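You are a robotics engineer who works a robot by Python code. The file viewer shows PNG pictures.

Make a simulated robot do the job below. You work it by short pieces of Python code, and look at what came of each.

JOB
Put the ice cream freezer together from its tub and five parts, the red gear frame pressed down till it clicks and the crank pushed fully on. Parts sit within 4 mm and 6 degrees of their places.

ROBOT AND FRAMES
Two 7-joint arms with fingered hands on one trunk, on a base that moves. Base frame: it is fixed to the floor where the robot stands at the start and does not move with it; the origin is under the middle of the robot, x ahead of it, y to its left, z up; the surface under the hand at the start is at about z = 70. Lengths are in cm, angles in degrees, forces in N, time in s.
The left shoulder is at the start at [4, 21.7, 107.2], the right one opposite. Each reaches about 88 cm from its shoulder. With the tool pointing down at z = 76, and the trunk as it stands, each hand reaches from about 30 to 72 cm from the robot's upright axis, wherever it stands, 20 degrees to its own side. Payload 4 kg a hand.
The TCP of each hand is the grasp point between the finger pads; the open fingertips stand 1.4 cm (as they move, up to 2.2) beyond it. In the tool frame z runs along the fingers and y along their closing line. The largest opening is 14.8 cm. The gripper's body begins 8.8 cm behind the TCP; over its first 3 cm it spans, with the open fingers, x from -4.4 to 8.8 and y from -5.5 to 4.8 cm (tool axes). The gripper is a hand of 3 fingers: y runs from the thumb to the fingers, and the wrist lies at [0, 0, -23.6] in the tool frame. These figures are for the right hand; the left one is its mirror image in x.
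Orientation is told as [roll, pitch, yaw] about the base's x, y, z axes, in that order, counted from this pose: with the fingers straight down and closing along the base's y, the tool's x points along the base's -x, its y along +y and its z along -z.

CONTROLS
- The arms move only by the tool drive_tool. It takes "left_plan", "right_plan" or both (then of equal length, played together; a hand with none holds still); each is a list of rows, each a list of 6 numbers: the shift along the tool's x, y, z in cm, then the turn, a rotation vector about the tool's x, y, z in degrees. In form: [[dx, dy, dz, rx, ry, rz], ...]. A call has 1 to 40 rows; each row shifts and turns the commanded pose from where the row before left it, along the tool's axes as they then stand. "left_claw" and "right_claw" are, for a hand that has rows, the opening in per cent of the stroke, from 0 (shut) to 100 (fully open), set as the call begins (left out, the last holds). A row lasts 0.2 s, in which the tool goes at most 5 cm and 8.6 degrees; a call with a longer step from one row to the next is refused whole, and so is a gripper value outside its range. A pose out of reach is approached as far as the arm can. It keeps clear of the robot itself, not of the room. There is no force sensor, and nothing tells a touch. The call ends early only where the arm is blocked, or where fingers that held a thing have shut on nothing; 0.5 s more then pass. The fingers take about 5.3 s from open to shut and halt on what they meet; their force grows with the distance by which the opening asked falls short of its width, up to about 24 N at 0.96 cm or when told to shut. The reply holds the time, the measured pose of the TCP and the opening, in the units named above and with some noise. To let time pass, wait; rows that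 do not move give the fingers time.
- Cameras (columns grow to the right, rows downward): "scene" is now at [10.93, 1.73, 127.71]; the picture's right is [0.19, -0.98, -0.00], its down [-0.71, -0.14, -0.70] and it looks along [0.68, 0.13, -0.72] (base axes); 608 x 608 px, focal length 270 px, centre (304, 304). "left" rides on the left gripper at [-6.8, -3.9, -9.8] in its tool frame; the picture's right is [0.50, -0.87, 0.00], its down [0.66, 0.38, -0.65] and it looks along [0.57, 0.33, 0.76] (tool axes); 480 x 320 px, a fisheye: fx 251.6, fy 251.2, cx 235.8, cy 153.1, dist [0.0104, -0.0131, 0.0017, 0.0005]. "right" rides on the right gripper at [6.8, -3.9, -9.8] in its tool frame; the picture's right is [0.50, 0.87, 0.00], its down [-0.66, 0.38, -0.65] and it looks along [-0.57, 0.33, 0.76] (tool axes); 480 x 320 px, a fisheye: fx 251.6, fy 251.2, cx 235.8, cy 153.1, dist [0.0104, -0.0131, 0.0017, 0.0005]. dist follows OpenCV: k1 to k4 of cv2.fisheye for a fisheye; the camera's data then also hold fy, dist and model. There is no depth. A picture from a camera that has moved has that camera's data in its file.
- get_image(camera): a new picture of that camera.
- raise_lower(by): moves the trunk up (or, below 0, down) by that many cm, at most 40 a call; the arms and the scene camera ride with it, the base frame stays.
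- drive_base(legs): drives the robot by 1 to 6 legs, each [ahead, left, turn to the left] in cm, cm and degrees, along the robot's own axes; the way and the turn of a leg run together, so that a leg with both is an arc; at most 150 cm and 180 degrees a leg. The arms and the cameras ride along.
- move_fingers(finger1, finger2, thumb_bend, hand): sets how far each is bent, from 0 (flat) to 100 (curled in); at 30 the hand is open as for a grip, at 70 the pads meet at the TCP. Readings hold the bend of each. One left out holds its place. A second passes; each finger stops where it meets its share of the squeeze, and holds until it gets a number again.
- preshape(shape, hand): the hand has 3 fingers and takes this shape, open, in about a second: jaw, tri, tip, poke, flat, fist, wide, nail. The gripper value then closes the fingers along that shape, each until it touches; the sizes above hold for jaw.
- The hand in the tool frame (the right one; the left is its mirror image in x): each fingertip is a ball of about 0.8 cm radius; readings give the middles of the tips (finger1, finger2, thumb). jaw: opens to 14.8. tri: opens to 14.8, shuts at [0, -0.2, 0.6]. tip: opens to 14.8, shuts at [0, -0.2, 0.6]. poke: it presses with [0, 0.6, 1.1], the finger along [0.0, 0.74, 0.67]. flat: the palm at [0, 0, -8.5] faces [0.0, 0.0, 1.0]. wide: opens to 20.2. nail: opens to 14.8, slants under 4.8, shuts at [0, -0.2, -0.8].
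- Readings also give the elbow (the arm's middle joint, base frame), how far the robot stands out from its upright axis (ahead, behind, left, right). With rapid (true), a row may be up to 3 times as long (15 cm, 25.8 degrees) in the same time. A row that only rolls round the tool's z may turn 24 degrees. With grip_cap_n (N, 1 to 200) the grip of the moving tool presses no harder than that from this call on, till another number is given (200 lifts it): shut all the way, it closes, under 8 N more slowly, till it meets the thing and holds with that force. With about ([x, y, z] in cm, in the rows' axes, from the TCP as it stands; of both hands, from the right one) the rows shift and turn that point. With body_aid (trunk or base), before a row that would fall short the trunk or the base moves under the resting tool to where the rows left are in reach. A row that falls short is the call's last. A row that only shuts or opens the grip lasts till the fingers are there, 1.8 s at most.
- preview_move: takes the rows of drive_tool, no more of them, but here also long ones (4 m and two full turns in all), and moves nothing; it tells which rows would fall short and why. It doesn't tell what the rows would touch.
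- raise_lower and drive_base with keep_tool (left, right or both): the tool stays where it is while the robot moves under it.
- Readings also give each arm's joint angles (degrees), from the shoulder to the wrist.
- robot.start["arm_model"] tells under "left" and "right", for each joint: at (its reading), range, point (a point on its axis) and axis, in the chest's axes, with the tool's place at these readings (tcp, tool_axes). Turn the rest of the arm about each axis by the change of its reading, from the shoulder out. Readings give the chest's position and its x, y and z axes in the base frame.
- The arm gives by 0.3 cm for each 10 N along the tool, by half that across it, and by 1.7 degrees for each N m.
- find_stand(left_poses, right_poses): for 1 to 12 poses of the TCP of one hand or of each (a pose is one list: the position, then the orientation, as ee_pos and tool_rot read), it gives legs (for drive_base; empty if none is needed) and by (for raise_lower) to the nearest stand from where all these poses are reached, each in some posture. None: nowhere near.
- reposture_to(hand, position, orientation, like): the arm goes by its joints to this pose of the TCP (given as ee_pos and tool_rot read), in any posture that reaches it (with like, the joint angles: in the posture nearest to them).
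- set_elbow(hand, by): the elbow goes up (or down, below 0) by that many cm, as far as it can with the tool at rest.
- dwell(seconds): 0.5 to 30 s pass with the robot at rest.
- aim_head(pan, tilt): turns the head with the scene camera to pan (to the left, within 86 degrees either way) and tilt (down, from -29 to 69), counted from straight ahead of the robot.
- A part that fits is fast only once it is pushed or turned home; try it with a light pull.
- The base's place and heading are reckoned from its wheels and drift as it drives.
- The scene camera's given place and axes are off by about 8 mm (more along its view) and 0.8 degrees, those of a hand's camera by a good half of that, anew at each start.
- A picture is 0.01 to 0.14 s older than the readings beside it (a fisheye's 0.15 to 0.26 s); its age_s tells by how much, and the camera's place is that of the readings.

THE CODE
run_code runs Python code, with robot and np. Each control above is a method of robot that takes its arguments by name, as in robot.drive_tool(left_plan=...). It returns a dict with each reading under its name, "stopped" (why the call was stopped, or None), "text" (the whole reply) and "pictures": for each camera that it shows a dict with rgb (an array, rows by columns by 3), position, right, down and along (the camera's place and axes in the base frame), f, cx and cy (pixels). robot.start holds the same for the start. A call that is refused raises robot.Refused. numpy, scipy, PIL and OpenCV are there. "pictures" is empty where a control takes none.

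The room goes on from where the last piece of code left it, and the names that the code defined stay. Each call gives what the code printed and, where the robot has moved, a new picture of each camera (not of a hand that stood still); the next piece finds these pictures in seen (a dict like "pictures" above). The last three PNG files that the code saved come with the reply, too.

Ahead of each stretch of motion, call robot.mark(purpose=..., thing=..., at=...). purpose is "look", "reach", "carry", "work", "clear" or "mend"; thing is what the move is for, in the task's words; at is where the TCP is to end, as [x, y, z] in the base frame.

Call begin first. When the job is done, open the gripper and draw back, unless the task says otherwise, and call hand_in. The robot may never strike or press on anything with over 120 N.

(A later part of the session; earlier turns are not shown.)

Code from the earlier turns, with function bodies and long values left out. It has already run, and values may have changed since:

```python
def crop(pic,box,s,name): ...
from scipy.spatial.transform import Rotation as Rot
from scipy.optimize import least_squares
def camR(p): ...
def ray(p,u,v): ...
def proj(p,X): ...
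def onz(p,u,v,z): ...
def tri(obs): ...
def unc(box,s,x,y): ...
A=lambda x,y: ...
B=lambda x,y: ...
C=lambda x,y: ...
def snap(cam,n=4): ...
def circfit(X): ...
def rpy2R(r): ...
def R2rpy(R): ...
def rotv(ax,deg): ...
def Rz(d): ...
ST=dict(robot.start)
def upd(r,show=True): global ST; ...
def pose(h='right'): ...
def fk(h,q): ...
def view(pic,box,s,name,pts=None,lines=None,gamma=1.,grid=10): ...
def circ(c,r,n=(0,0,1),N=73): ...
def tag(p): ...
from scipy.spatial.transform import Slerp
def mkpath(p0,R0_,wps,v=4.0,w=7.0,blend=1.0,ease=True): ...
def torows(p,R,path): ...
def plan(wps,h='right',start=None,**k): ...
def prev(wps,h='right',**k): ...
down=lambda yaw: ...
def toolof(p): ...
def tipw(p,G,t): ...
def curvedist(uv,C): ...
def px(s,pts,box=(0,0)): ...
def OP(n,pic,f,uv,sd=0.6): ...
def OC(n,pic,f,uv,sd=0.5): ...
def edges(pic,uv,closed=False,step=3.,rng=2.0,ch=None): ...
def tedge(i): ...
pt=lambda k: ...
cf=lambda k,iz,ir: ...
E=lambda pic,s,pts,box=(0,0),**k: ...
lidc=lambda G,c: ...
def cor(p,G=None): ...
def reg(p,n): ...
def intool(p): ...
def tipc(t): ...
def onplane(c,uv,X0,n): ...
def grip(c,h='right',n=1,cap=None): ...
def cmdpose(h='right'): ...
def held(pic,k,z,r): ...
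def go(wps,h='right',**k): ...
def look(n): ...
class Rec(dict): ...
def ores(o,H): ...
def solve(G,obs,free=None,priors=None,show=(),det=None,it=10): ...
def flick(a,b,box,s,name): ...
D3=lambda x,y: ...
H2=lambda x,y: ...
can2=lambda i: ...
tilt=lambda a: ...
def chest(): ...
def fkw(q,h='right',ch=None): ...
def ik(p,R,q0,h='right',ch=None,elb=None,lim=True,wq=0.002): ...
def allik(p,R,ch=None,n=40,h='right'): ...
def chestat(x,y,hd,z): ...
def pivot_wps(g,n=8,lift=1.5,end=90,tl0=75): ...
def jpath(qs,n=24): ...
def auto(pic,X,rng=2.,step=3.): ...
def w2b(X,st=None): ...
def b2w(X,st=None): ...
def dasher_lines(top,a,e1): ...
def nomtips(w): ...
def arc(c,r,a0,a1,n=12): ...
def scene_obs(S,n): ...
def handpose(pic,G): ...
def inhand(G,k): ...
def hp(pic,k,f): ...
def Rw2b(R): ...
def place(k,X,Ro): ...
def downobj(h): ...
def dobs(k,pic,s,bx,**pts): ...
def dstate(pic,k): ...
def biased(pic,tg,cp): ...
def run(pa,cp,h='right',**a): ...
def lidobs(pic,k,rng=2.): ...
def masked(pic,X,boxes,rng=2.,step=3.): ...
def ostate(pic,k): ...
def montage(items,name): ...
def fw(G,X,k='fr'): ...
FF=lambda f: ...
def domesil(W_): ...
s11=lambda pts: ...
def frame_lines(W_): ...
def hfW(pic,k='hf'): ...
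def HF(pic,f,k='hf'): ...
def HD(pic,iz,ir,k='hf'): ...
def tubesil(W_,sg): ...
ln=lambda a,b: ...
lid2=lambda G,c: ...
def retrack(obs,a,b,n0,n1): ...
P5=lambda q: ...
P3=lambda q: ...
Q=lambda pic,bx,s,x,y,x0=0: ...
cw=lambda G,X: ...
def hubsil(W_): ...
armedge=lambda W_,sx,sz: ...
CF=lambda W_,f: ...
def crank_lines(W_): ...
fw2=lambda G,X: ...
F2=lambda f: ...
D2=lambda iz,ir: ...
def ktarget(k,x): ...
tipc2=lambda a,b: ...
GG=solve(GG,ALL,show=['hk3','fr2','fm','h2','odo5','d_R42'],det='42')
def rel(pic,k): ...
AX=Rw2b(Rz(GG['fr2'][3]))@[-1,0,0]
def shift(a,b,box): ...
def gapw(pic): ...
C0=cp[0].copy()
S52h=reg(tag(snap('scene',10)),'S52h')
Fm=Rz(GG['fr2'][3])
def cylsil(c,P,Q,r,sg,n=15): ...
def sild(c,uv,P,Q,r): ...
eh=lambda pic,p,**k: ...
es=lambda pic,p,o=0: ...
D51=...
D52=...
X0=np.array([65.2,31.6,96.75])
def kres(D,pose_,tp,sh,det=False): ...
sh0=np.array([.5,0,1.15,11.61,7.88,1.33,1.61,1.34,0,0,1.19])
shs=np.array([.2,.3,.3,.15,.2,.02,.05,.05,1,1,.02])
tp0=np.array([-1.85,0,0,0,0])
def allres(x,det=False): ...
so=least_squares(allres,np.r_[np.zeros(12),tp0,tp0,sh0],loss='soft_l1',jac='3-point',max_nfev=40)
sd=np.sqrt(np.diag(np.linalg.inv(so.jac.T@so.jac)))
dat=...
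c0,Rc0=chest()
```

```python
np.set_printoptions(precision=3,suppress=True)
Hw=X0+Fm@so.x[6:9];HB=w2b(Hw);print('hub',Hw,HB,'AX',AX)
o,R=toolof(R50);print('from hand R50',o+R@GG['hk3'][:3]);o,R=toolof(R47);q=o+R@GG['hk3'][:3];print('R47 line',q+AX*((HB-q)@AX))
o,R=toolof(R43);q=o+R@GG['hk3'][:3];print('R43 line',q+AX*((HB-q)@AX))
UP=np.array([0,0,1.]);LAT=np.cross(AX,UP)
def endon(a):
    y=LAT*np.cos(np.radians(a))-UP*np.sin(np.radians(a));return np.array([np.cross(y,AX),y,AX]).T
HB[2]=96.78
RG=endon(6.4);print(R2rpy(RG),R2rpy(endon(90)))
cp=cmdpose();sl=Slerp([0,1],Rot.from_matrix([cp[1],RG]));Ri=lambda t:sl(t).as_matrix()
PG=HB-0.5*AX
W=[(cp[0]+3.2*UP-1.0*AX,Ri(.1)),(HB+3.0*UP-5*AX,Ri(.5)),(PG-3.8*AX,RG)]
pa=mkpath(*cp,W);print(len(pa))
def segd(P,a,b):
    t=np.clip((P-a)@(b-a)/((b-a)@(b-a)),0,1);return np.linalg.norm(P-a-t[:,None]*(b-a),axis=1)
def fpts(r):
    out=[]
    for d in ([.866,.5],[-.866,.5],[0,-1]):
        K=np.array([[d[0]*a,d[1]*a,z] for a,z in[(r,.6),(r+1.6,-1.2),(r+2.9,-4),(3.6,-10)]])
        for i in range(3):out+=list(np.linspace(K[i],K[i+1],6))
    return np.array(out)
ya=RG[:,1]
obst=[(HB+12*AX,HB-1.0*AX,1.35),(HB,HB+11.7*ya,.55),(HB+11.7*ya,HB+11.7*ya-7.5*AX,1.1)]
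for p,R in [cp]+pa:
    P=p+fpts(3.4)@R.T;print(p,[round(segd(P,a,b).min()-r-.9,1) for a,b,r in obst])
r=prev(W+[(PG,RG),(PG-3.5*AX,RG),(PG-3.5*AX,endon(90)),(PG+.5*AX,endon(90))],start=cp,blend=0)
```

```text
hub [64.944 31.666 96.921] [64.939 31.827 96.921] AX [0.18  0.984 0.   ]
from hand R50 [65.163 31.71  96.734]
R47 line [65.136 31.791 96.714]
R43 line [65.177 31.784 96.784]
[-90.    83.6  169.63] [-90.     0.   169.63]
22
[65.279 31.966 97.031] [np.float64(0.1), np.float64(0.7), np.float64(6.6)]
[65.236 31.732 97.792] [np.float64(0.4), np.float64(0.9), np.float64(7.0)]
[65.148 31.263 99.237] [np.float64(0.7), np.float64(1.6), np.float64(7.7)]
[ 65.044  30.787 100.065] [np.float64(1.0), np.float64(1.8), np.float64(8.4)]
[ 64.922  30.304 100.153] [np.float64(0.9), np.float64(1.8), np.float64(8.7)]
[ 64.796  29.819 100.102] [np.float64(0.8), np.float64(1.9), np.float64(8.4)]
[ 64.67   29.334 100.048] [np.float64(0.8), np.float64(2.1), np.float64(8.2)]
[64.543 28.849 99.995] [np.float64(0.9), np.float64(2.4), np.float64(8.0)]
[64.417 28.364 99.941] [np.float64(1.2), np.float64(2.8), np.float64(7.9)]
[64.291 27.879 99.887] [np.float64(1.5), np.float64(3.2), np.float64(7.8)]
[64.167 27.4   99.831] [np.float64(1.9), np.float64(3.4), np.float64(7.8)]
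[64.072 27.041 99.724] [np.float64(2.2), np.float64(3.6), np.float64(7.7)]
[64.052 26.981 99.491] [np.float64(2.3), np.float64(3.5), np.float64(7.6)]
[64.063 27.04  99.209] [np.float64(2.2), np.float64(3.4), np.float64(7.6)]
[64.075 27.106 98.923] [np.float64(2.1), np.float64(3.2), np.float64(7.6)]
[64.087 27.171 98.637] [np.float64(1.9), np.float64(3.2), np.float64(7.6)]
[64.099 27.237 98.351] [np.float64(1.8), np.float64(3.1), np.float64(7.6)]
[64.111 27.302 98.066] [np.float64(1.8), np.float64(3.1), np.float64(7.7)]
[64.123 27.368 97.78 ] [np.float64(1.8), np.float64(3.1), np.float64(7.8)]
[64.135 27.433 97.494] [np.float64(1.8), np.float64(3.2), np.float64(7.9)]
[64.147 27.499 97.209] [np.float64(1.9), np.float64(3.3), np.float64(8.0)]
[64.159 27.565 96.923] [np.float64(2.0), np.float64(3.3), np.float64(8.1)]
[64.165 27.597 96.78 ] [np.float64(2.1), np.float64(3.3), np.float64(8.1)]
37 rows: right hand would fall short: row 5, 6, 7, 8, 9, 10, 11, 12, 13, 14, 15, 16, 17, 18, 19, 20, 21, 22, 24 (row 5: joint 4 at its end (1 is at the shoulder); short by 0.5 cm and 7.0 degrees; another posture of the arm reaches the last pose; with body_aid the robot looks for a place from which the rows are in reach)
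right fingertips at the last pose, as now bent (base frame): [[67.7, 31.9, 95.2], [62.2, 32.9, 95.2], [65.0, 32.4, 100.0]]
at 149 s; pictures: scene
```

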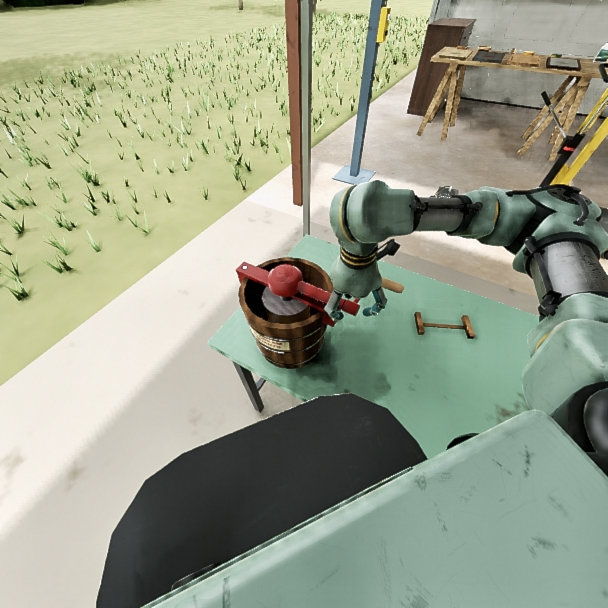

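```python
HB=np.array([65.1,31.8,96.78]);PG=HB-0.5*AX
q0=np.array(ST['right_joint angles']);c0,Rc0=chest()
for name,dc in (('trunk10',np.array([0,0,10.])),):
    ch=(c0+dc,Rc0);st=(cp[0]+dc,cp[1])
    W=[(HB+3.5*UP-4.0*AX,Ri(.3)),(PG-3.8*AX,RG)]
    pa=mkpath(*st,W);q=q0.copy()
    for p,R in pa+[(PG,RG)]+[(PG-3.5*AX,endon(a)) for a in (6,30,60,90)]:
        q,e,el=ik(p,R,q,ch=ch);P=p+fpts(3.4)@R.T
        print(p.round(1),q.round(0),round(e,2),el.round(0),[float(round(segd(P,a,b).min()-r-.9,1)) for a,b,r in obst])
```

```text
[ 65.2  31.6 106.5] [  77.   52.  -79.  131.  123. -126.  -44.] 0.0 [ 73.   7. 127.] [6.8, 7.7, 12.0]
[ 65.1  31.  105.4] [  75.   52.  -80.  136.  117. -128.  -44.] 0.0 [ 73.   6. 126.] [5.6, 6.4, 11.4]
[ 64.9  30.3 104.4] [  72.   53.  -81.  140.  110. -131.  -45.] 0.0 [ 72.   6. 125.] [4.4, 5.3, 11.0]
[ 64.8  29.7 103.3] [  69.   53.  -83.  144.  103. -133.  -46.] 0.18 [ 72.   5. 124.] [3.3, 4.3, 10.2]
[ 64.6  29.  102.2] [  74.   53.  -95.  144.   90. -125.  -52.] 1.68 [ 72.   5. 125.] [2.3, 3.5, 9.4]
[ 64.5  28.4 101.2] [ 105.   38. -145.  144.   64.  -94.  -43.] 2.95 [ 73.  14. 138.] [1.8, 3.2, 8.7]
[ 64.4  28.  100.4] [ 100.   38. -147.  144.   57. -101.  -41.] 3.88 [ 73.  15. 135.] [1.6, 3.2, 8.2]
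[ 64.4  27.8 100. ] [  93.   40. -147.  144.   50. -111.  -40.] 4.39 [ 73.  14. 131.] [1.6, 3.2, 7.9]
[64.4 27.8 99.8] [  85.   42. -147.  144.   41. -120.  -41.] 4.42 [ 73.  12. 127.] [1.5, 3.2, 7.7]
[64.4 27.8 99.5] [  79.   46. -147.  144.   30. -125.  -46.] 3.92 [ 73.   9. 125.] [1.5, 3.0, 7.5]
[64.4 27.8 99.3] [  74.   49. -147.  144.   19. -126.  -53.] 3.01 [ 72.   6. 123.] [1.5, 2.9, 7.4]
[64.4 27.8 99. ] [  71.   53. -147.  144.    9. -125.  -61.] 1.84 [ 71.   4. 122.] [1.5, 2.8, 7.3]
[64.4 27.7 98.8] [  69.   55. -147.  144.   -0. -121.  -69.] 0.51 [ 71.   2. 122.] [1.6, 2.7, 7.2]
[64.4 27.7 98.6] [  67.   58. -147.  142.  -11. -115.  -76.] 0.0 [ 70.   0. 122.] [1.5, 2.6, 7.2]
[64.3 27.7 98.3] [  65.   60. -147.  138.  -22. -109.  -81.] 0.0 [ 70.  -1. 122.] [1.4, 2.6, 7.3]
[64.3 27.7 98.1] [  64.   62. -147.  134.  -32. -104.  -85.] 0.0 [ 69.  -3. 122.] [1.4, 2.6, 7.3]
[64.3 27.7 97.9] [  63.   63. -147.  130.  -41.  -99.  -87.] 0.0 [ 69.  -3. 122.] [1.4, 2.7, 7.4]
[64.3 27.6 97.6] [  63.   64. -147.  125.  -49.  -95.  -88.] 0.0 [ 69.  -4. 122.] [1.4, 2.8, 7.5]
[64.3 27.6 97.4] [  62.   64. -147.  121.  -57.  -93.  -88.] 0.0 [ 69.  -4. 122.] [1.5, 2.9, 7.7]
[64.3 27.6 97.1] [  62.   65. -147.  116.  -64.  -91.  -87.] 0.0 [ 69.  -4. 122.] [1.7, 3.1, 7.8]
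[64.3 27.6 96.9] [  63.   64. -147.  111.  -71.  -90.  -86.] 0.0 [ 69.  -4. 122.] [1.9, 3.3, 7.9]
[64.3 27.6 96.8] [  63.   64. -147.  109.  -74.  -89.  -86.] 0.0 [ 69.  -4. 122.] [2.0, 3.3, 8.0]
[65.  31.3 96.8] [  64.   60. -145.  109.  -70.  -87.  -88.] 0.0 [ 70.  -2. 121.] [1.0, 1.5, 8.0]
[64.4 27.9 96.8] [  63.   64. -147.  109.  -73.  -89.  -86.] 0.0 [ 69.  -4. 122.] [1.8, 3.0, 7.9]
[64.4 27.9 96.8] [  62.   65. -145.  109.  -74.  -88.  -62.] 0.0 [ 69.  -4. 122.] [1.8, 2.5, 5.5]
[64.4 27.9 96.8] [  61.   65. -143.  109.  -76.  -87.  -33.] 0.0 [ 69.  -5. 122.] [1.8, 2.0, 3.3]
[64.4 27.9 96.8] [  60.   66. -141.  109.  -77.  -85.   -3.] 0.0 [ 68.  -5. 122.] [1.8, 2.2, 4.3]
at 149 s; pictures: none, as the robot has not moved
```

```python
hd=Rz(41.9)
W=[(cp[0]+3.4*UP-1.0*AX,Ri(.1)),(HB+3.2*UP-5*AX,Ri(.5)),(PG-3.8*AX,RG)]
pa=mkpath(*cp,W)
for dc in (hd@[-14,0,0],):
    ch=(c0+dc,Rc0);q=q0.copy();print(dc)
    for t in np.linspace(0,1,6):q,e,el=ik(*W[0],q,ch=(c0+dc*t,Rc0))
    for p,R in pa[3::2]+[(PG,RG)]+[(PG-3.5*AX,endon(a)) for a in (6,45,90)]:
        q,e,el=ik(p,R,q,ch=ch)
        print(p.round(1),q.round(0),round(e,2),el.round(0))
```

```text
[-10.42  -9.35   0.  ]
[ 64.9  30.3 100.4] [  75.   44.  -70.  115.  110. -133.  -69.] 0.0 [ 62.   2. 116.]
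[ 64.7  29.3 100.2] [  70.   48.  -68.  125.   97. -132.  -76.] 0.0 [ 62.  -1. 114.]
[ 64.5  28.3 100.1] [  64.   52.  -67.  134.   81. -126.  -88.] 0.0 [ 61.  -4. 112.]
[ 64.3  27.4 100. ] [  58.   58.  -69.  140.   60. -114. -103.] 0.0 [ 60.  -8. 111.]
[64.2 27.  99.7] [  54.   64.  -74.  142.   37.  -96. -116.] 0.0 [ 59. -12. 112.]
[64.2 27.1 99.1] [  50.   69.  -79.  140.   13.  -77. -125.] 0.0 [ 58. -15. 112.]
[64.3 27.2 98.5] [  47.   73.  -83.  135.  -12.  -59. -127.] 0.0 [ 57. -17. 113.]
[64.3 27.3 97.8] [  44.   75.  -84.  127.  -39.  -45. -120.] 0.0 [ 56. -19. 113.]
[64.3 27.5 97.2] [  45.   75.  -87.  118.  -71.  -38. -102.] 0.0 [ 56. -19. 113.]
[64.3 27.6 96.8] [ 48.  74. -92. 110. -95. -40. -85.] 0.0 [ 56. -18. 113.]
[65.  31.3 96.8] [ 50.  69. -90. 108. -91. -36. -90.] 0.0 [ 58. -15. 112.]
[64.4 27.9 96.8] [ 49.  73. -92. 110. -94. -39. -86.] 0.0 [ 57. -18. 113.]
[64.4 27.9 96.8] [ 49.  73. -92. 110. -94. -40. -47.] 0.0 [ 57. -18. 113.]
[64.4 27.9 96.8] [ 50.  73. -93. 110. -94. -40.  -2.] 0.0 [ 57. -18. 113.]
at 149 s; pictures: none, as the robot has not moved
```

```python
Lp=snap('left',2);print(Lp['position'],Lp['along'])
view(Lp,(0,0,480,320),2,'m.png',pts=np.array([[8.6,76.3,0],[21,87.6,0],[6.4,12.6,0]]),lines=[circ([8.6,76.3,0],15),circ([6.4,12.6,0],36)])
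```

```text
[ 28.75  89.54 131.33] [-0.642 -0.135 -0.755]
at 149 s; pictures: m.png
```

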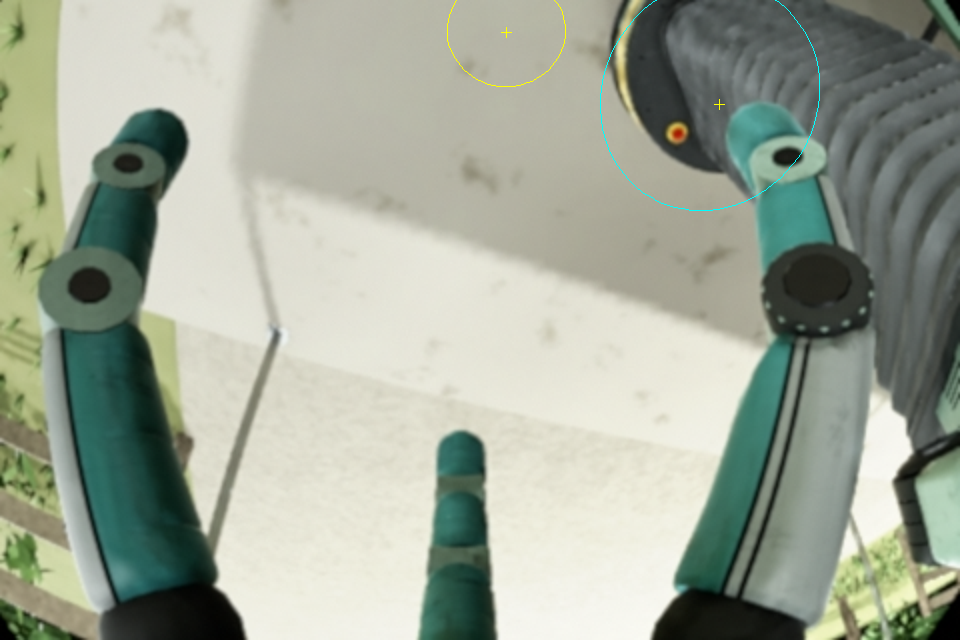

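```python
robot.mark(purpose='mend',thing='crank',at=[float(v) for v in PG])
go([W[0]],v=2.0,claw=40)
r=upd(robot.drive_base(legs=[[-14,8,0]],keep_tool='right'))
cp=cmdpose();print(cp[0],W[0][0])
r=prev(W[1:]+[(PG,RG),(PG-3.5*AX,RG),(PG-3.5*AX,endon(90)),(PG+.5*AX,endon(90))],start=cp,blend=0)
```

```text
t 149.7 stopped: None
  right_ee_pos [65.07, 31.07, 100.49]
  right_tool_rot [-14.2, 8.0, 124.6]
  right_grip_width 6.0
  right_bend [54.0, 54.0, 54.0]
  right_joint angles [84.7, 52.5, -81.0, 139.0, 125.1, -131.1, -42.1]
  right_elbow [73.07, 6.49, 120.0]
  robot x, y, heading [19.06, 23.93, 41.9]
  chest position [19.46, 24.02, 122.22]
  rows 4 err [-0.029  0.087  0.059] [ 0.085 -0.086  0.092]
t 153.6 stopped: None
  right_ee_pos [65.23, 31.2, 100.38]
  right_tool_rot [-14.1, 8.1, 124.6]
  right_grip_width 6.0
  right_bend [54.0, 54.0, 54.0]
  right_joint angles [74.3, 51.8, -65.6, 106.0, 113.4, -129.0, -79.9]
  right_elbow [57.09, 3.45, 116.75]
  robot x, y, heading [3.95, 20.64, 41.9]
  chest position [3.8, 20.76, 122.31]
[ 65.194  31.128 100.476] [ 65.099  30.983 100.431]
35 rows: every row is in reach
right fingertips at the last pose, as now bent (base frame): [[68.4, 31.8, 94.9], [62.1, 33.0, 95.0], [65.2, 32.4, 100.6]]
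at 154 s; pictures: scene, right, left
```

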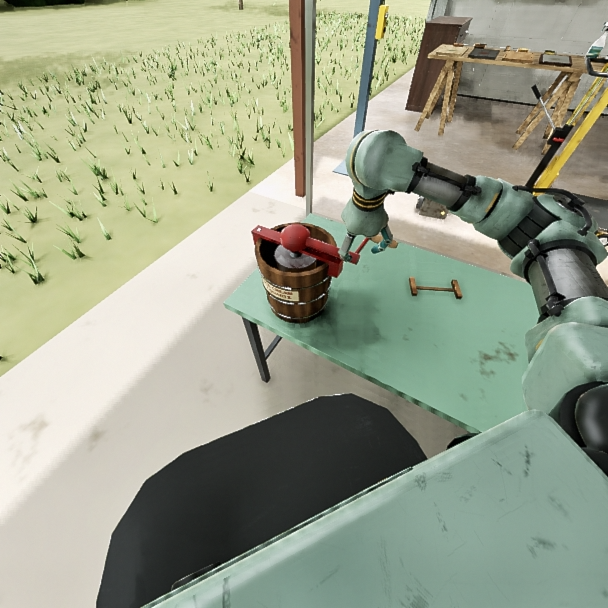

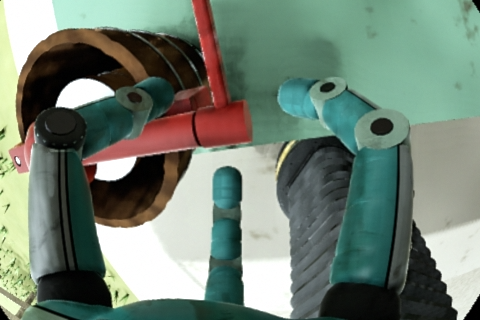

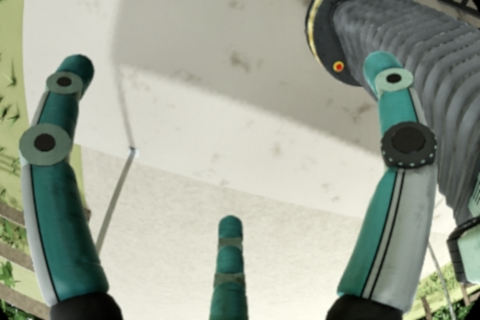

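```python
STAND=6;GG['odo6']=GG['odo5'].copy()
look(53)
def klines(o,R):
    Wf=lambda X:o+np.array(X,float)@R.T
    return [Wf(circ([-1.62,0,0],1.31,[1,0,0])),Wf(circ([1.35,0,0],1.31,[1,0,0])),Wf(np.linspace([0,0,0],[0,11.7,0],10)),Wf(np.linspace([0,11.7,0],[7.9,11.7,0],5))]
Rk=Fm@Rot.from_rotvec(np.radians(so.x[9:12])).as_matrix()
montage([(cor(R53),(130,0,290,180),5,dict(lines=klines(b2w(HB),Rk))),(cor(S53),(310,200,410,290),10,dict(lines=klines(b2w(HB),Rk)))],'m.png')
```

```text
cam tcp [ 65.172  31.183 100.357] [-14.091   8.096 124.667]
at 154 s; pictures: m.png
```

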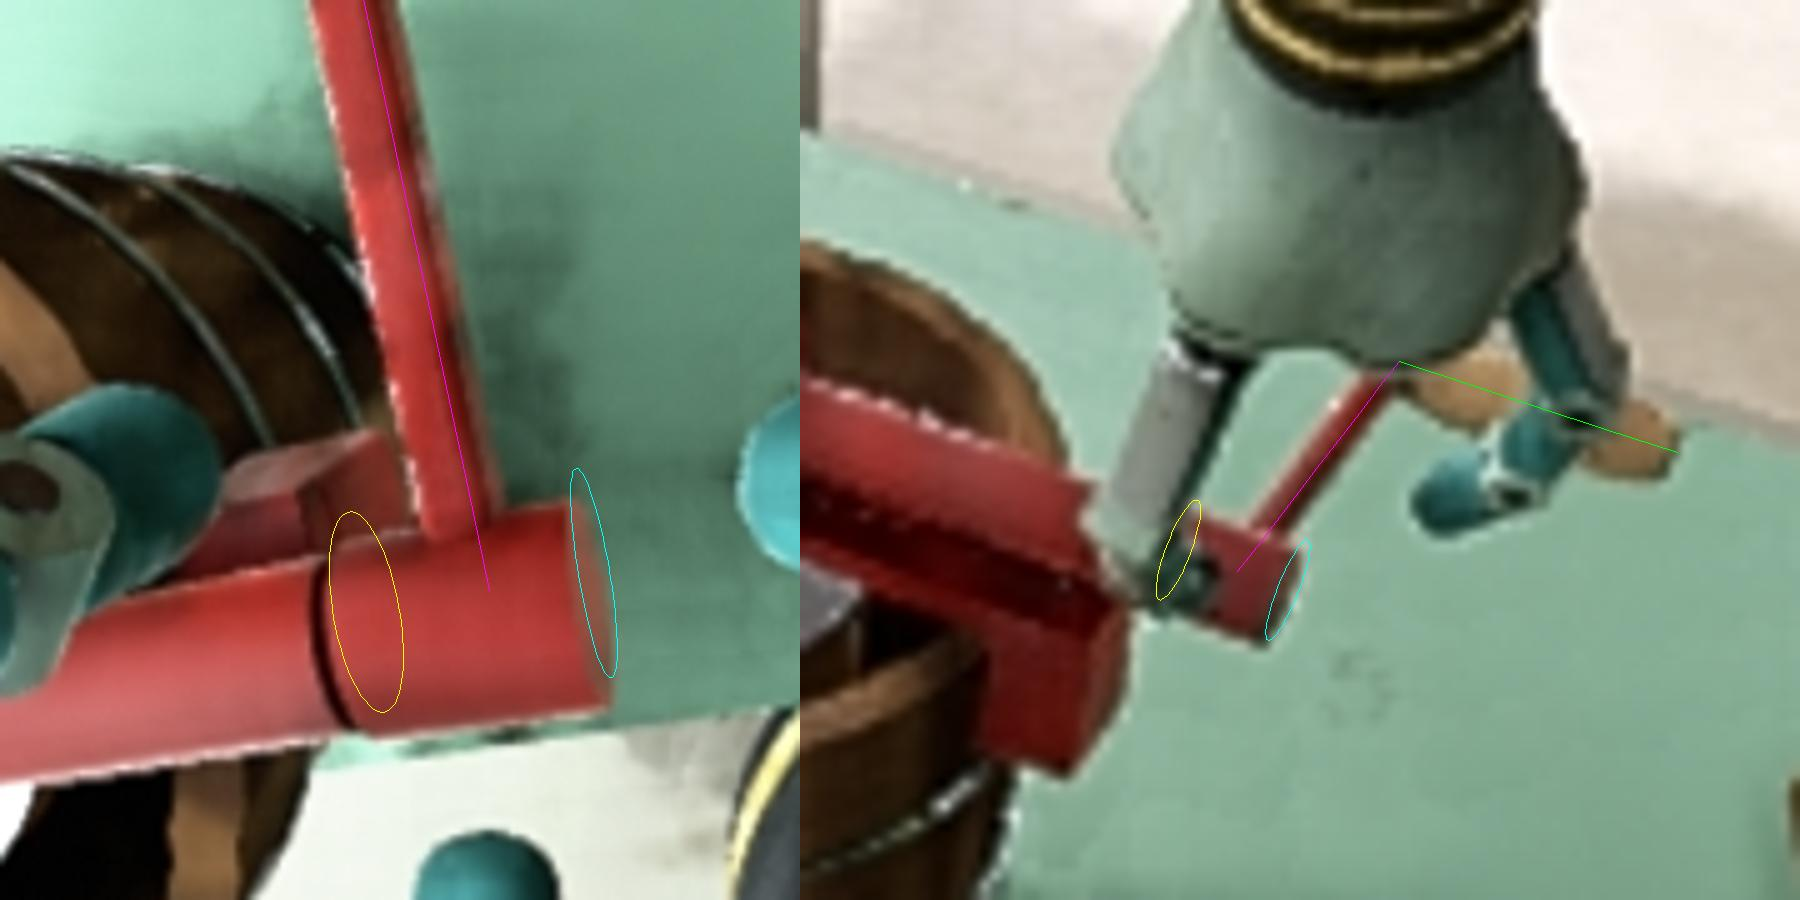

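```python
HB=np.array([64.78,31.92,96.78]);PG=HB-0.5*AX
r=go([(HB+3.2*UP-5*AX,Ri(.5)),(PG-3.6*AX,RG)])
look(54)
montage([(cor(R54),(0,0,480,320),3,dict(lines=klines(b2w(HB),Rk)))],'m.png')
view(cor(S54),(310,200,420,300),10,'m2.png',lines=klines(b2w(HB),Rk))
```

```text
t 158.4 stopped: None
  right_ee_pos [64.12, 27.91, 96.59]
  right_tool_rot [-90.4, 83.6, 169.1]
  right_grip_width 5.99
  right_bend [54.0, 54.0, 54.0]
  right_joint angles [23.1, 77.2, -61.1, 100.0, -122.0, -41.1, -55.6]
  right_elbow [48.7, -15.18, 112.8]
  robot x, y, heading [3.96, 20.64, 41.9]
  chest position [3.79, 20.72, 122.31]
  rows 20 err [ 0.078  0.023 -0.19 ] [ 0.044 -0.008 -0.133]
  cam tcp [64.254 27.936 96.592] [-89.773  83.648 169.721]
at 158 s; pictures: scene, right, m.png, m2.png
```

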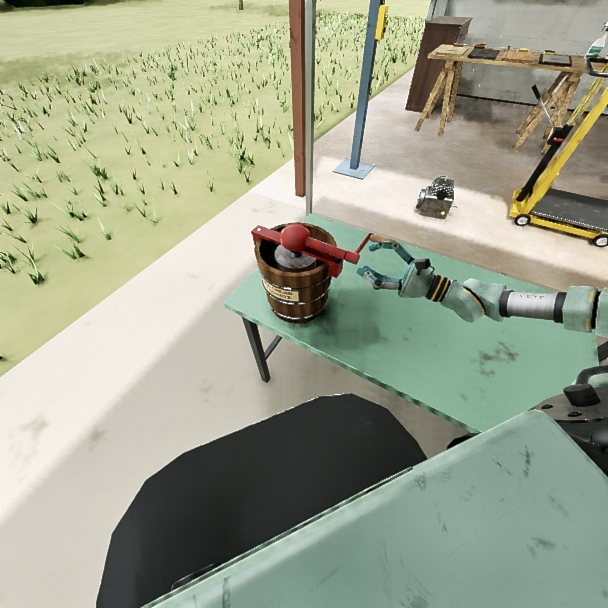

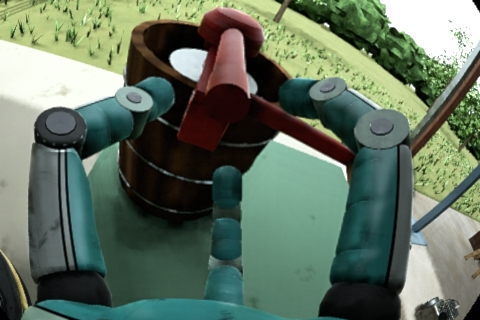

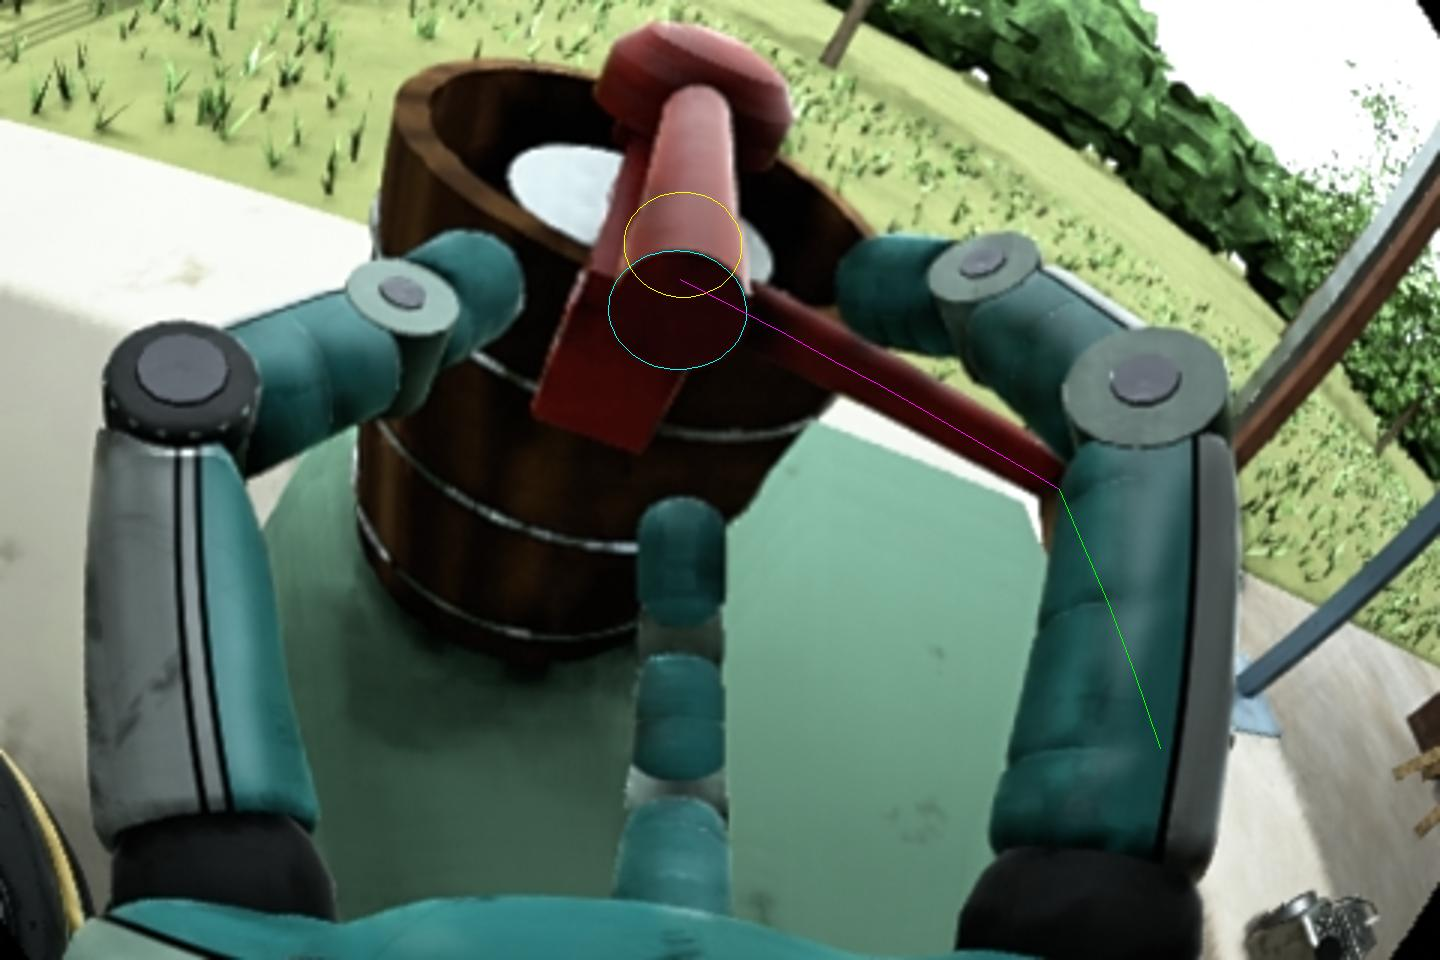

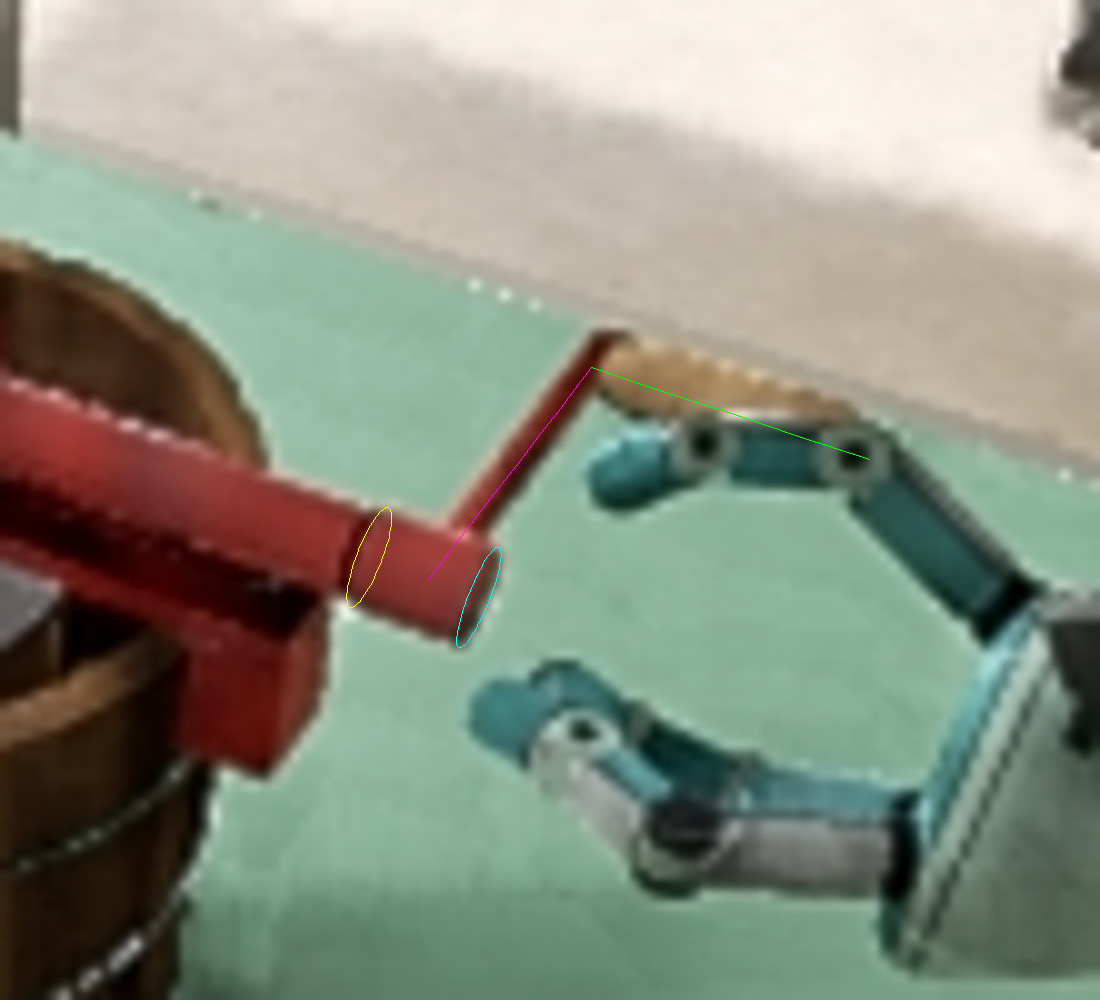

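```python
view(cor(R54),(165,15,365,175),7,'m.png',gamma=.5)
```

```text
at 158 s; pictures: m.png
```

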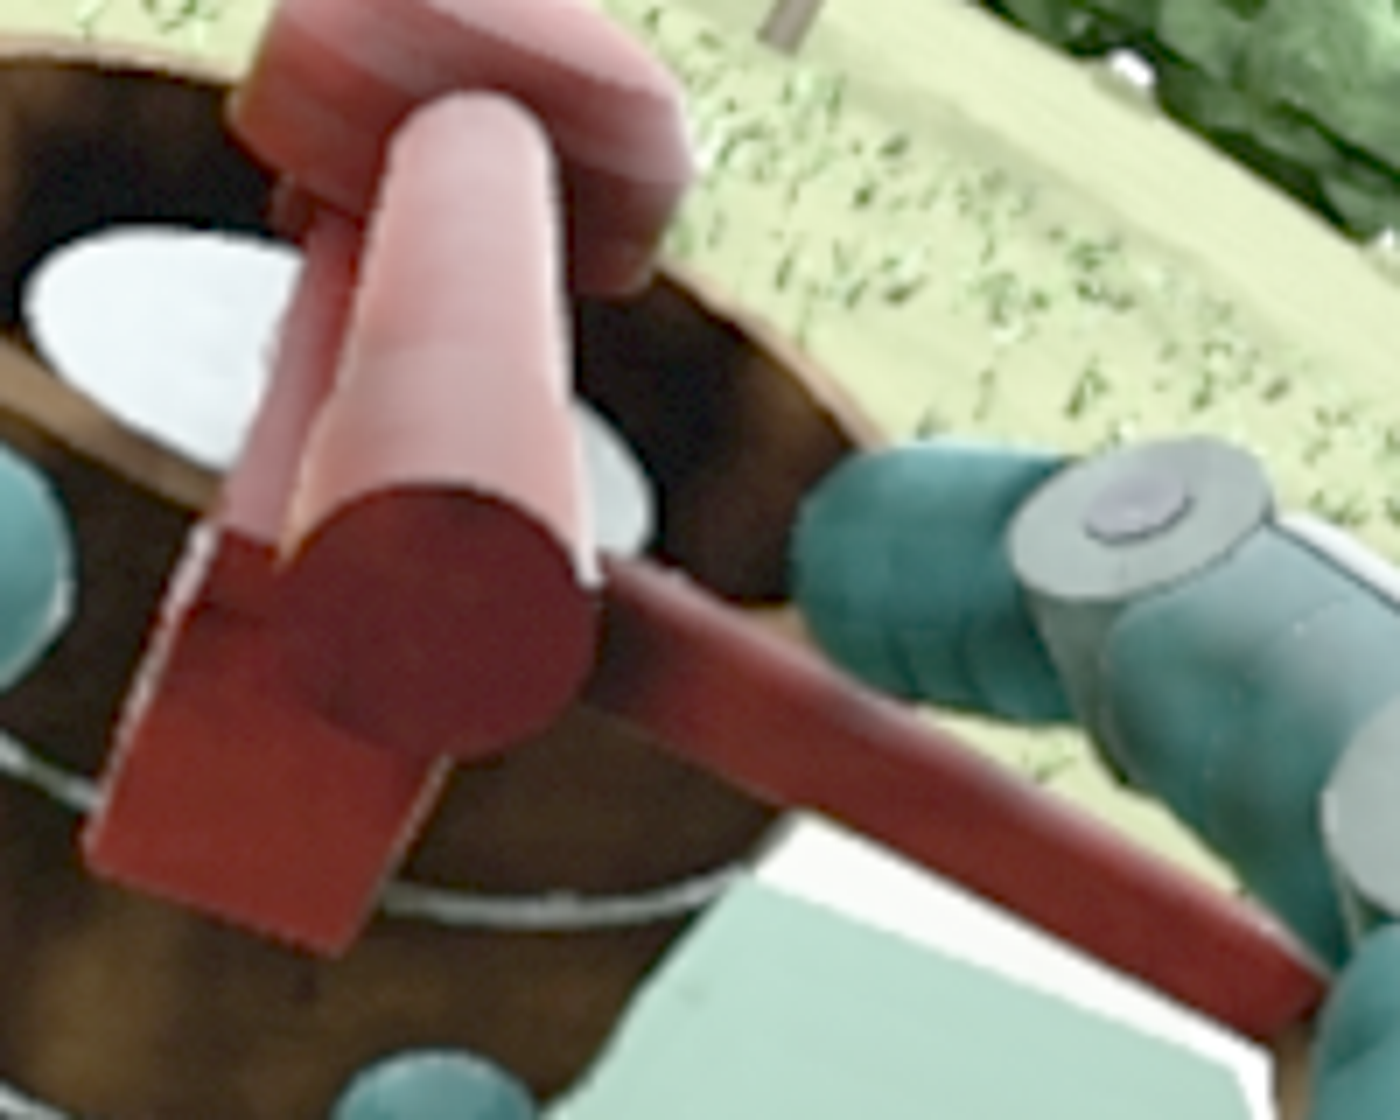

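```python
def gam(pic,g=.6):
    q=dict(pic);q['rgb']=255*(pic['rgb']/255.)**g;return q
e3=lambda p,**k:edges(R53,px(5,p,(130,0)),**k);e4=lambda p,**k:edges(gam(R54,.8),px(7,p,(165,15)),**k)
E53=dict(arm=[e3([(310,10),(362,270),(418,510)]),e3([(398,10),(450,260),(503,490)])],hub=[e3([(385,736),(595,712)]),e3([(345,541),(410,530)]),e3([(512,508),(560,503)])],
 back=[e3([(567,520),(575,610),(592,690)],rng=1.3)],front=[e3([(325,580),(329,650),(348,715)],rng=1.2)],tubeend=[e3([(311,590),(316,660),(338,722)],rng=1.2)],tube=[e3([(20,780),(310,738)]),e3([(150,593),(310,560)])])
E54=dict(arm=[e4([(820,822),(1040,935),(1255,1042)]),e4([(935,728),(1090,828),(1230,915)])],hub=[e4([(322,420),(285,530)])],
 back=[e4([(295,550),(360,497),(440,482),(520,505),(575,560)]),px(7,[(598,630),(575,695),(520,745),(470,760),(380,748),(320,715)],(165,15))],tube=[e4([(385,180),(342,365)]),e4([(556,170),(570,380)])])
def gres(c,E_,o,R,ot=None,Rt=None,det=False):
    W=lambda X:o+np.array(X,float)@R.T;T=lambda X:ot+np.array(X,float)@Rt.T
    F=dict(arm=lambda u:sild(c,u,W([0,0,0]),W([0,12,0]),.55),hub=lambda u:sild(c,u,W([-3,0,0]),W([3,0,0]),1.31),
      back=lambda u:curvedist(u,proj(c,W(circ([1.35,0,0],1.31,[1,0,0])))),front=lambda u:curvedist(u,proj(c,W(circ([-1.62,0,0],1.31,[1,0,0])))),
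      tubeend=lambda u:curvedist(u,proj(c,T(circ([0,0,0],1.19,[1,0,0])))),tube=lambda u:sild(c,u,T([-13,0,0]),T([1,0,0]),1.19))
    out={k:[F[k](u) for u in v if len(u)] for k,v in E_.items()}
    if det:print({k:[round(float(np.sqrt((d**2).mean())),2) for d in v] for k,v in out.items()})
    return np.concatenate([d*min(1,np.sqrt(8/len(d)))/0.5 for v in out.values() for d in v])
rv=lambda v:Rot.from_rotvec(np.radians(v)).as_matrix()
def moved(c,d):
    q=dict(c);q['position']=c['position']+d;return q
def f(x,det=False):
    o=b2w(HB)+Fm@x[:3];R=Fm@rv(x[3:6]);ot=o+Fm@np.array([x[6],x[7],x[8]]);Rt=Fm@rv([0,x[9],x[10]])
    return np.r_[gres(moved(cor(R53),x[11:14]),E53,o,R,ot,Rt,det),gres(cor(R54),E54,o,R,ot,Rt,det),x[7:9]/.03,x[9]/.3,x[11:14]/.1]
s2=least_squares(f,np.r_[0,0,0,-6,0,0,-1.85,np.zeros(7)],loss='soft_l1',jac='3-point');f(s2.x,True)
print(s2.x,'\n',np.sqrt(np.diag(np.linalg.inv(s2.jac.T@s2.jac))))
HB2=w2b(b2w(HB)+Fm@s2.x[:3]);print(HB2,GG['odo6'],np.degrees(np.arctan2(-AX[1],-AX[0])))
o,R=toolof(R54);print('hub in tool',R.T@(HB2-o))
```

```text
{'arm': [0.69, 0.34], 'hub': [0.71, 1.09, 0.21], 'back': [0.11], 'front': [0.16], 'tubeend': [0.12], 'tube': [0.59, 0.31]}
{'arm': [0.79, 1.81], 'hub': [0.38], 'back': [0.18, 0.35], 'tube': [0.24, 0.2]}
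[ 0.249  0.016  0.161 -5.974  0.913 -0.17  -1.848 -0.015  0.049  0.073  0.076 -0.079 -0.3    0.   ] 
 [0.073 0.016 0.042 0.2   0.64  0.189 0.023 0.015 0.034 0.277 0.225 0.031 0.074 0.063]
[64.751 31.672 96.941] [-0.092 -0.049 -0.256] -100.36966525763894
hub in tool [ 0.328 -0.23   3.764]
at 158 s; pictures: none, as the robot has not moved
```

```python
cp=cmdpose();RG=cp[1]
PGc=cp[0]+RG@np.array([0.28,-0.22,3.35])
r=go([(PGc,RG)],v=1.5,claw=28)
grip(0,n=2)
look(55)
view(cor(R55),(140,15,340,215),6,'m.png',gamma=.6)
view(cor(S55),(310,210,400,290),10,'m2.png')
```

```text
t 159.8 stopped: None
  right_ee_pos [64.5, 31.19, 97.02]
  right_tool_rot [-90.5, 83.7, 169.1]
  right_grip_width 4.02
  right_bend [60.0, 59.0, 59.0]
  right_joint angles [26.7, 73.5, -60.6, 100.2, -123.9, -34.5, -57.6]
  right_elbow [48.88, -13.59, 111.25]
  robot x, y, heading [3.96, 20.64, 41.9]
  chest position [3.8, 20.72, 122.31]
  rows 4 err [ 0.009 -0.003 -0.015] [ 0.074 -0.079 -0.109]
t 161.5 stopped: None
  right_ee_pos [64.14, 31.43, 97.16]
  right_tool_rot [-90.7, 83.6, 169.0]
  right_grip_width 1.92
  right_bend [68.0, 64.0, 66.0]
  right_joint angles [26.7, 73.4, -60.5, 100.4, -123.8, -34.4, -57.8]
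  right_elbow [49.1, -13.83, 111.17]
  robot x, y, heading [3.95, 20.65, 41.9]
  chest position [3.75, 20.8, 122.22]
  tips [[1.33, 0.41, 0.35], [-1.92, 0.82, 0.34], [0.0, -1.26, 0.39]]
  cam tcp [64.276 31.382 97.269] [-89.952  83.717 169.712]
at 162 s; pictures: scene, right, m.png, m2.png
```

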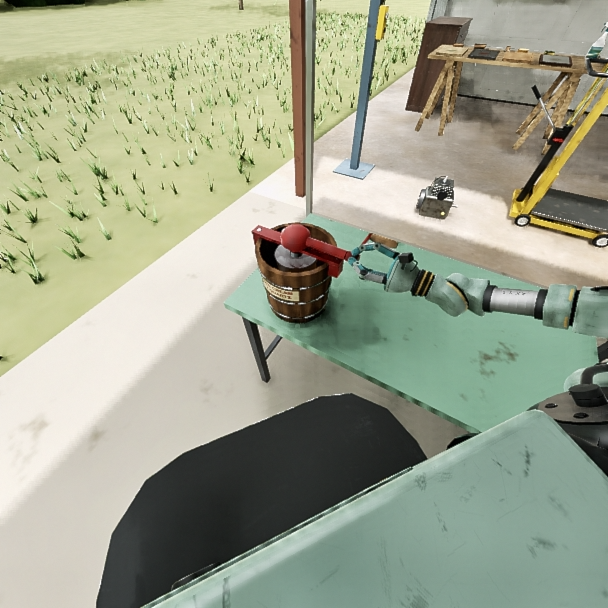

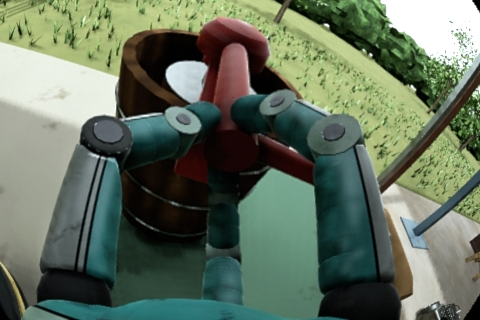

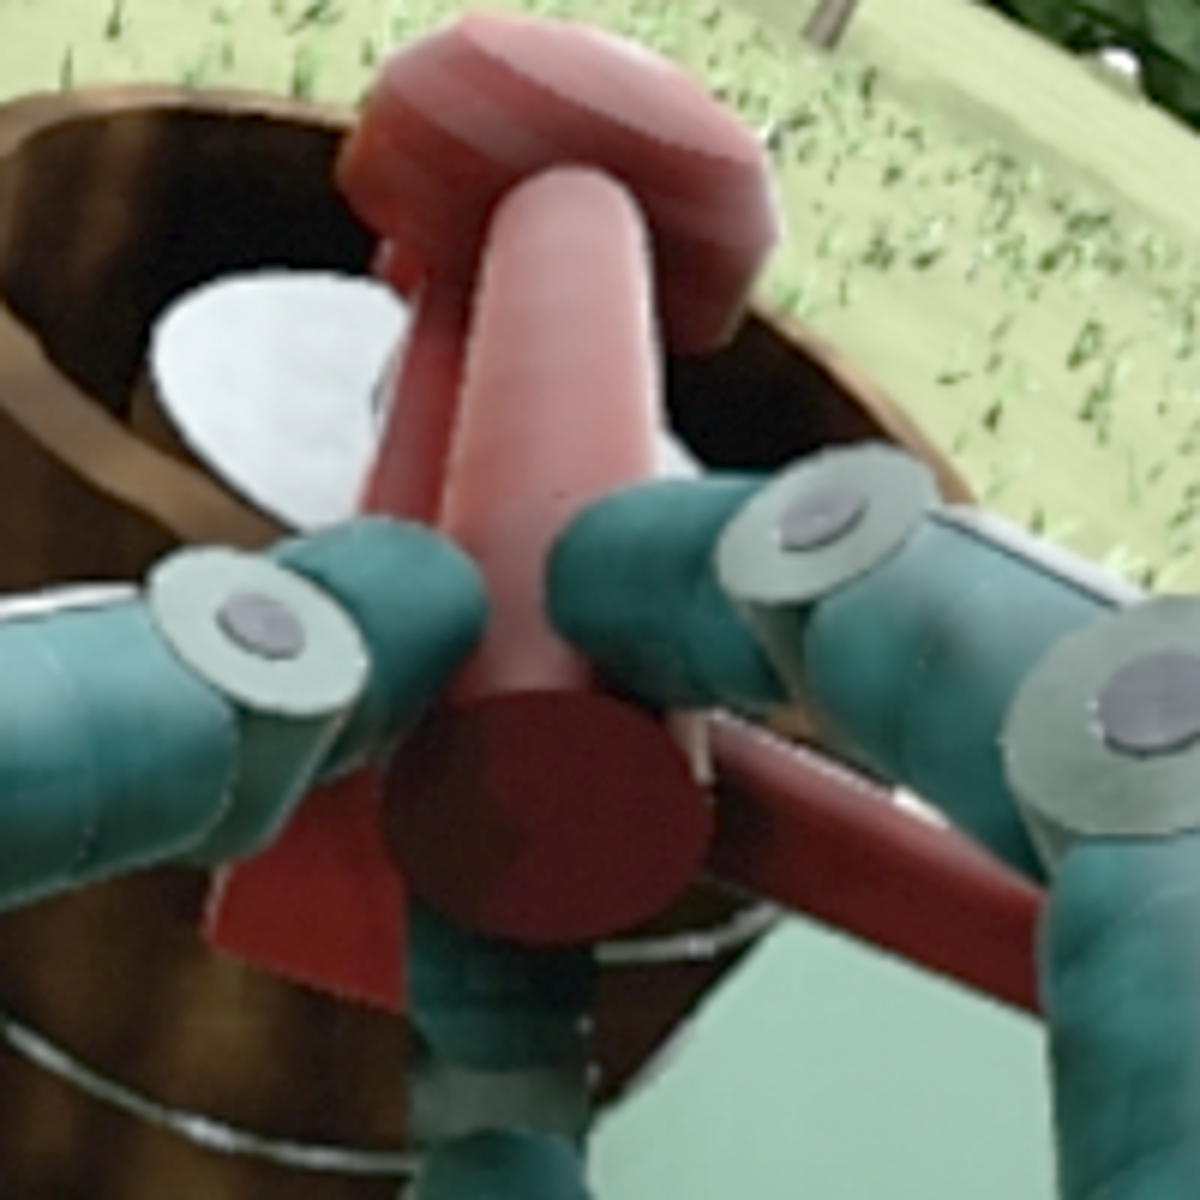

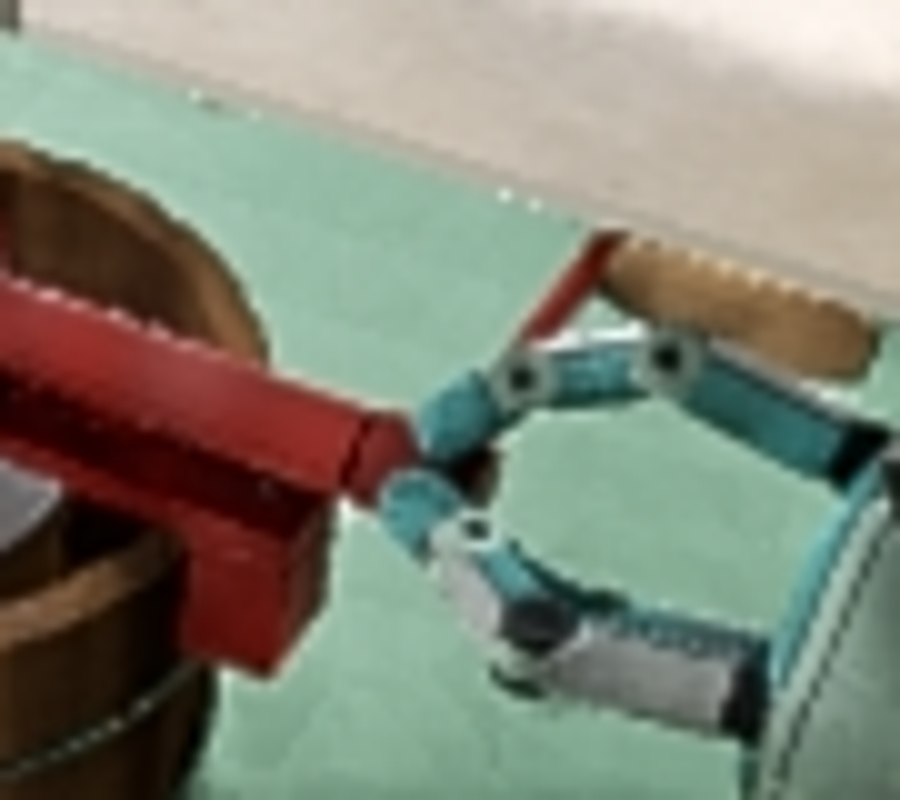

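```python
cp=cmdpose();d=RG.T@(toolof(R55)[0]-cp[0]);print(d)
P1=cp[0]+RG@np.array([d[0]*1.2,d[1]*1.2,0])
r=run([(P1+0.1*AX,RG),(P1-0.3*AX,RG),(P1-0.8*AX,RG)],cp)
look(56);print(ST['right_fingertips'],RG.T@(toolof(R56)[0]-(P1-.8*AX)))
montage([(R55,(140,15,340,215),4,dict(gamma=.6)),(R56,(140,15,340,215),4,dict(gamma=.6))],'m.png')
montage([(S55,(310,210,400,290),9,dict()),(S56,(310,210,400,290),9,dict())],'m2.png')
```

```text
[ 0.179 -0.267  0.099]
t 162.7 stopped: None
  right_ee_pos [64.1, 31.13, 97.3]
  right_tool_rot [-89.6, 83.7, 170.0]
  right_grip_width 1.86
  right_bend [68.0, 63.0, 67.0]
  right_joint angles [25.8, 74.2, -60.1, 101.4, -122.8, -34.6, -58.6]
  right_elbow [48.79, -13.97, 111.4]
  robot x, y, heading [3.97, 20.66, 41.9]
  chest position [3.75, 20.95, 122.21]
  rows 3 err [ 0.034  0.624 -0.011] [-0.023 -0.061 -0.104]
  cam tcp [64.026 31.14  97.16 ] [-88.935  83.539 170.692]
[[1.16, 0.61, 0.36], [-1.97, 0.89, 0.45], [-0.02, -1.02, 0.31]] [-0.166 -0.135  0.616]
at 163 s; pictures: scene, m.png, m2.png
```

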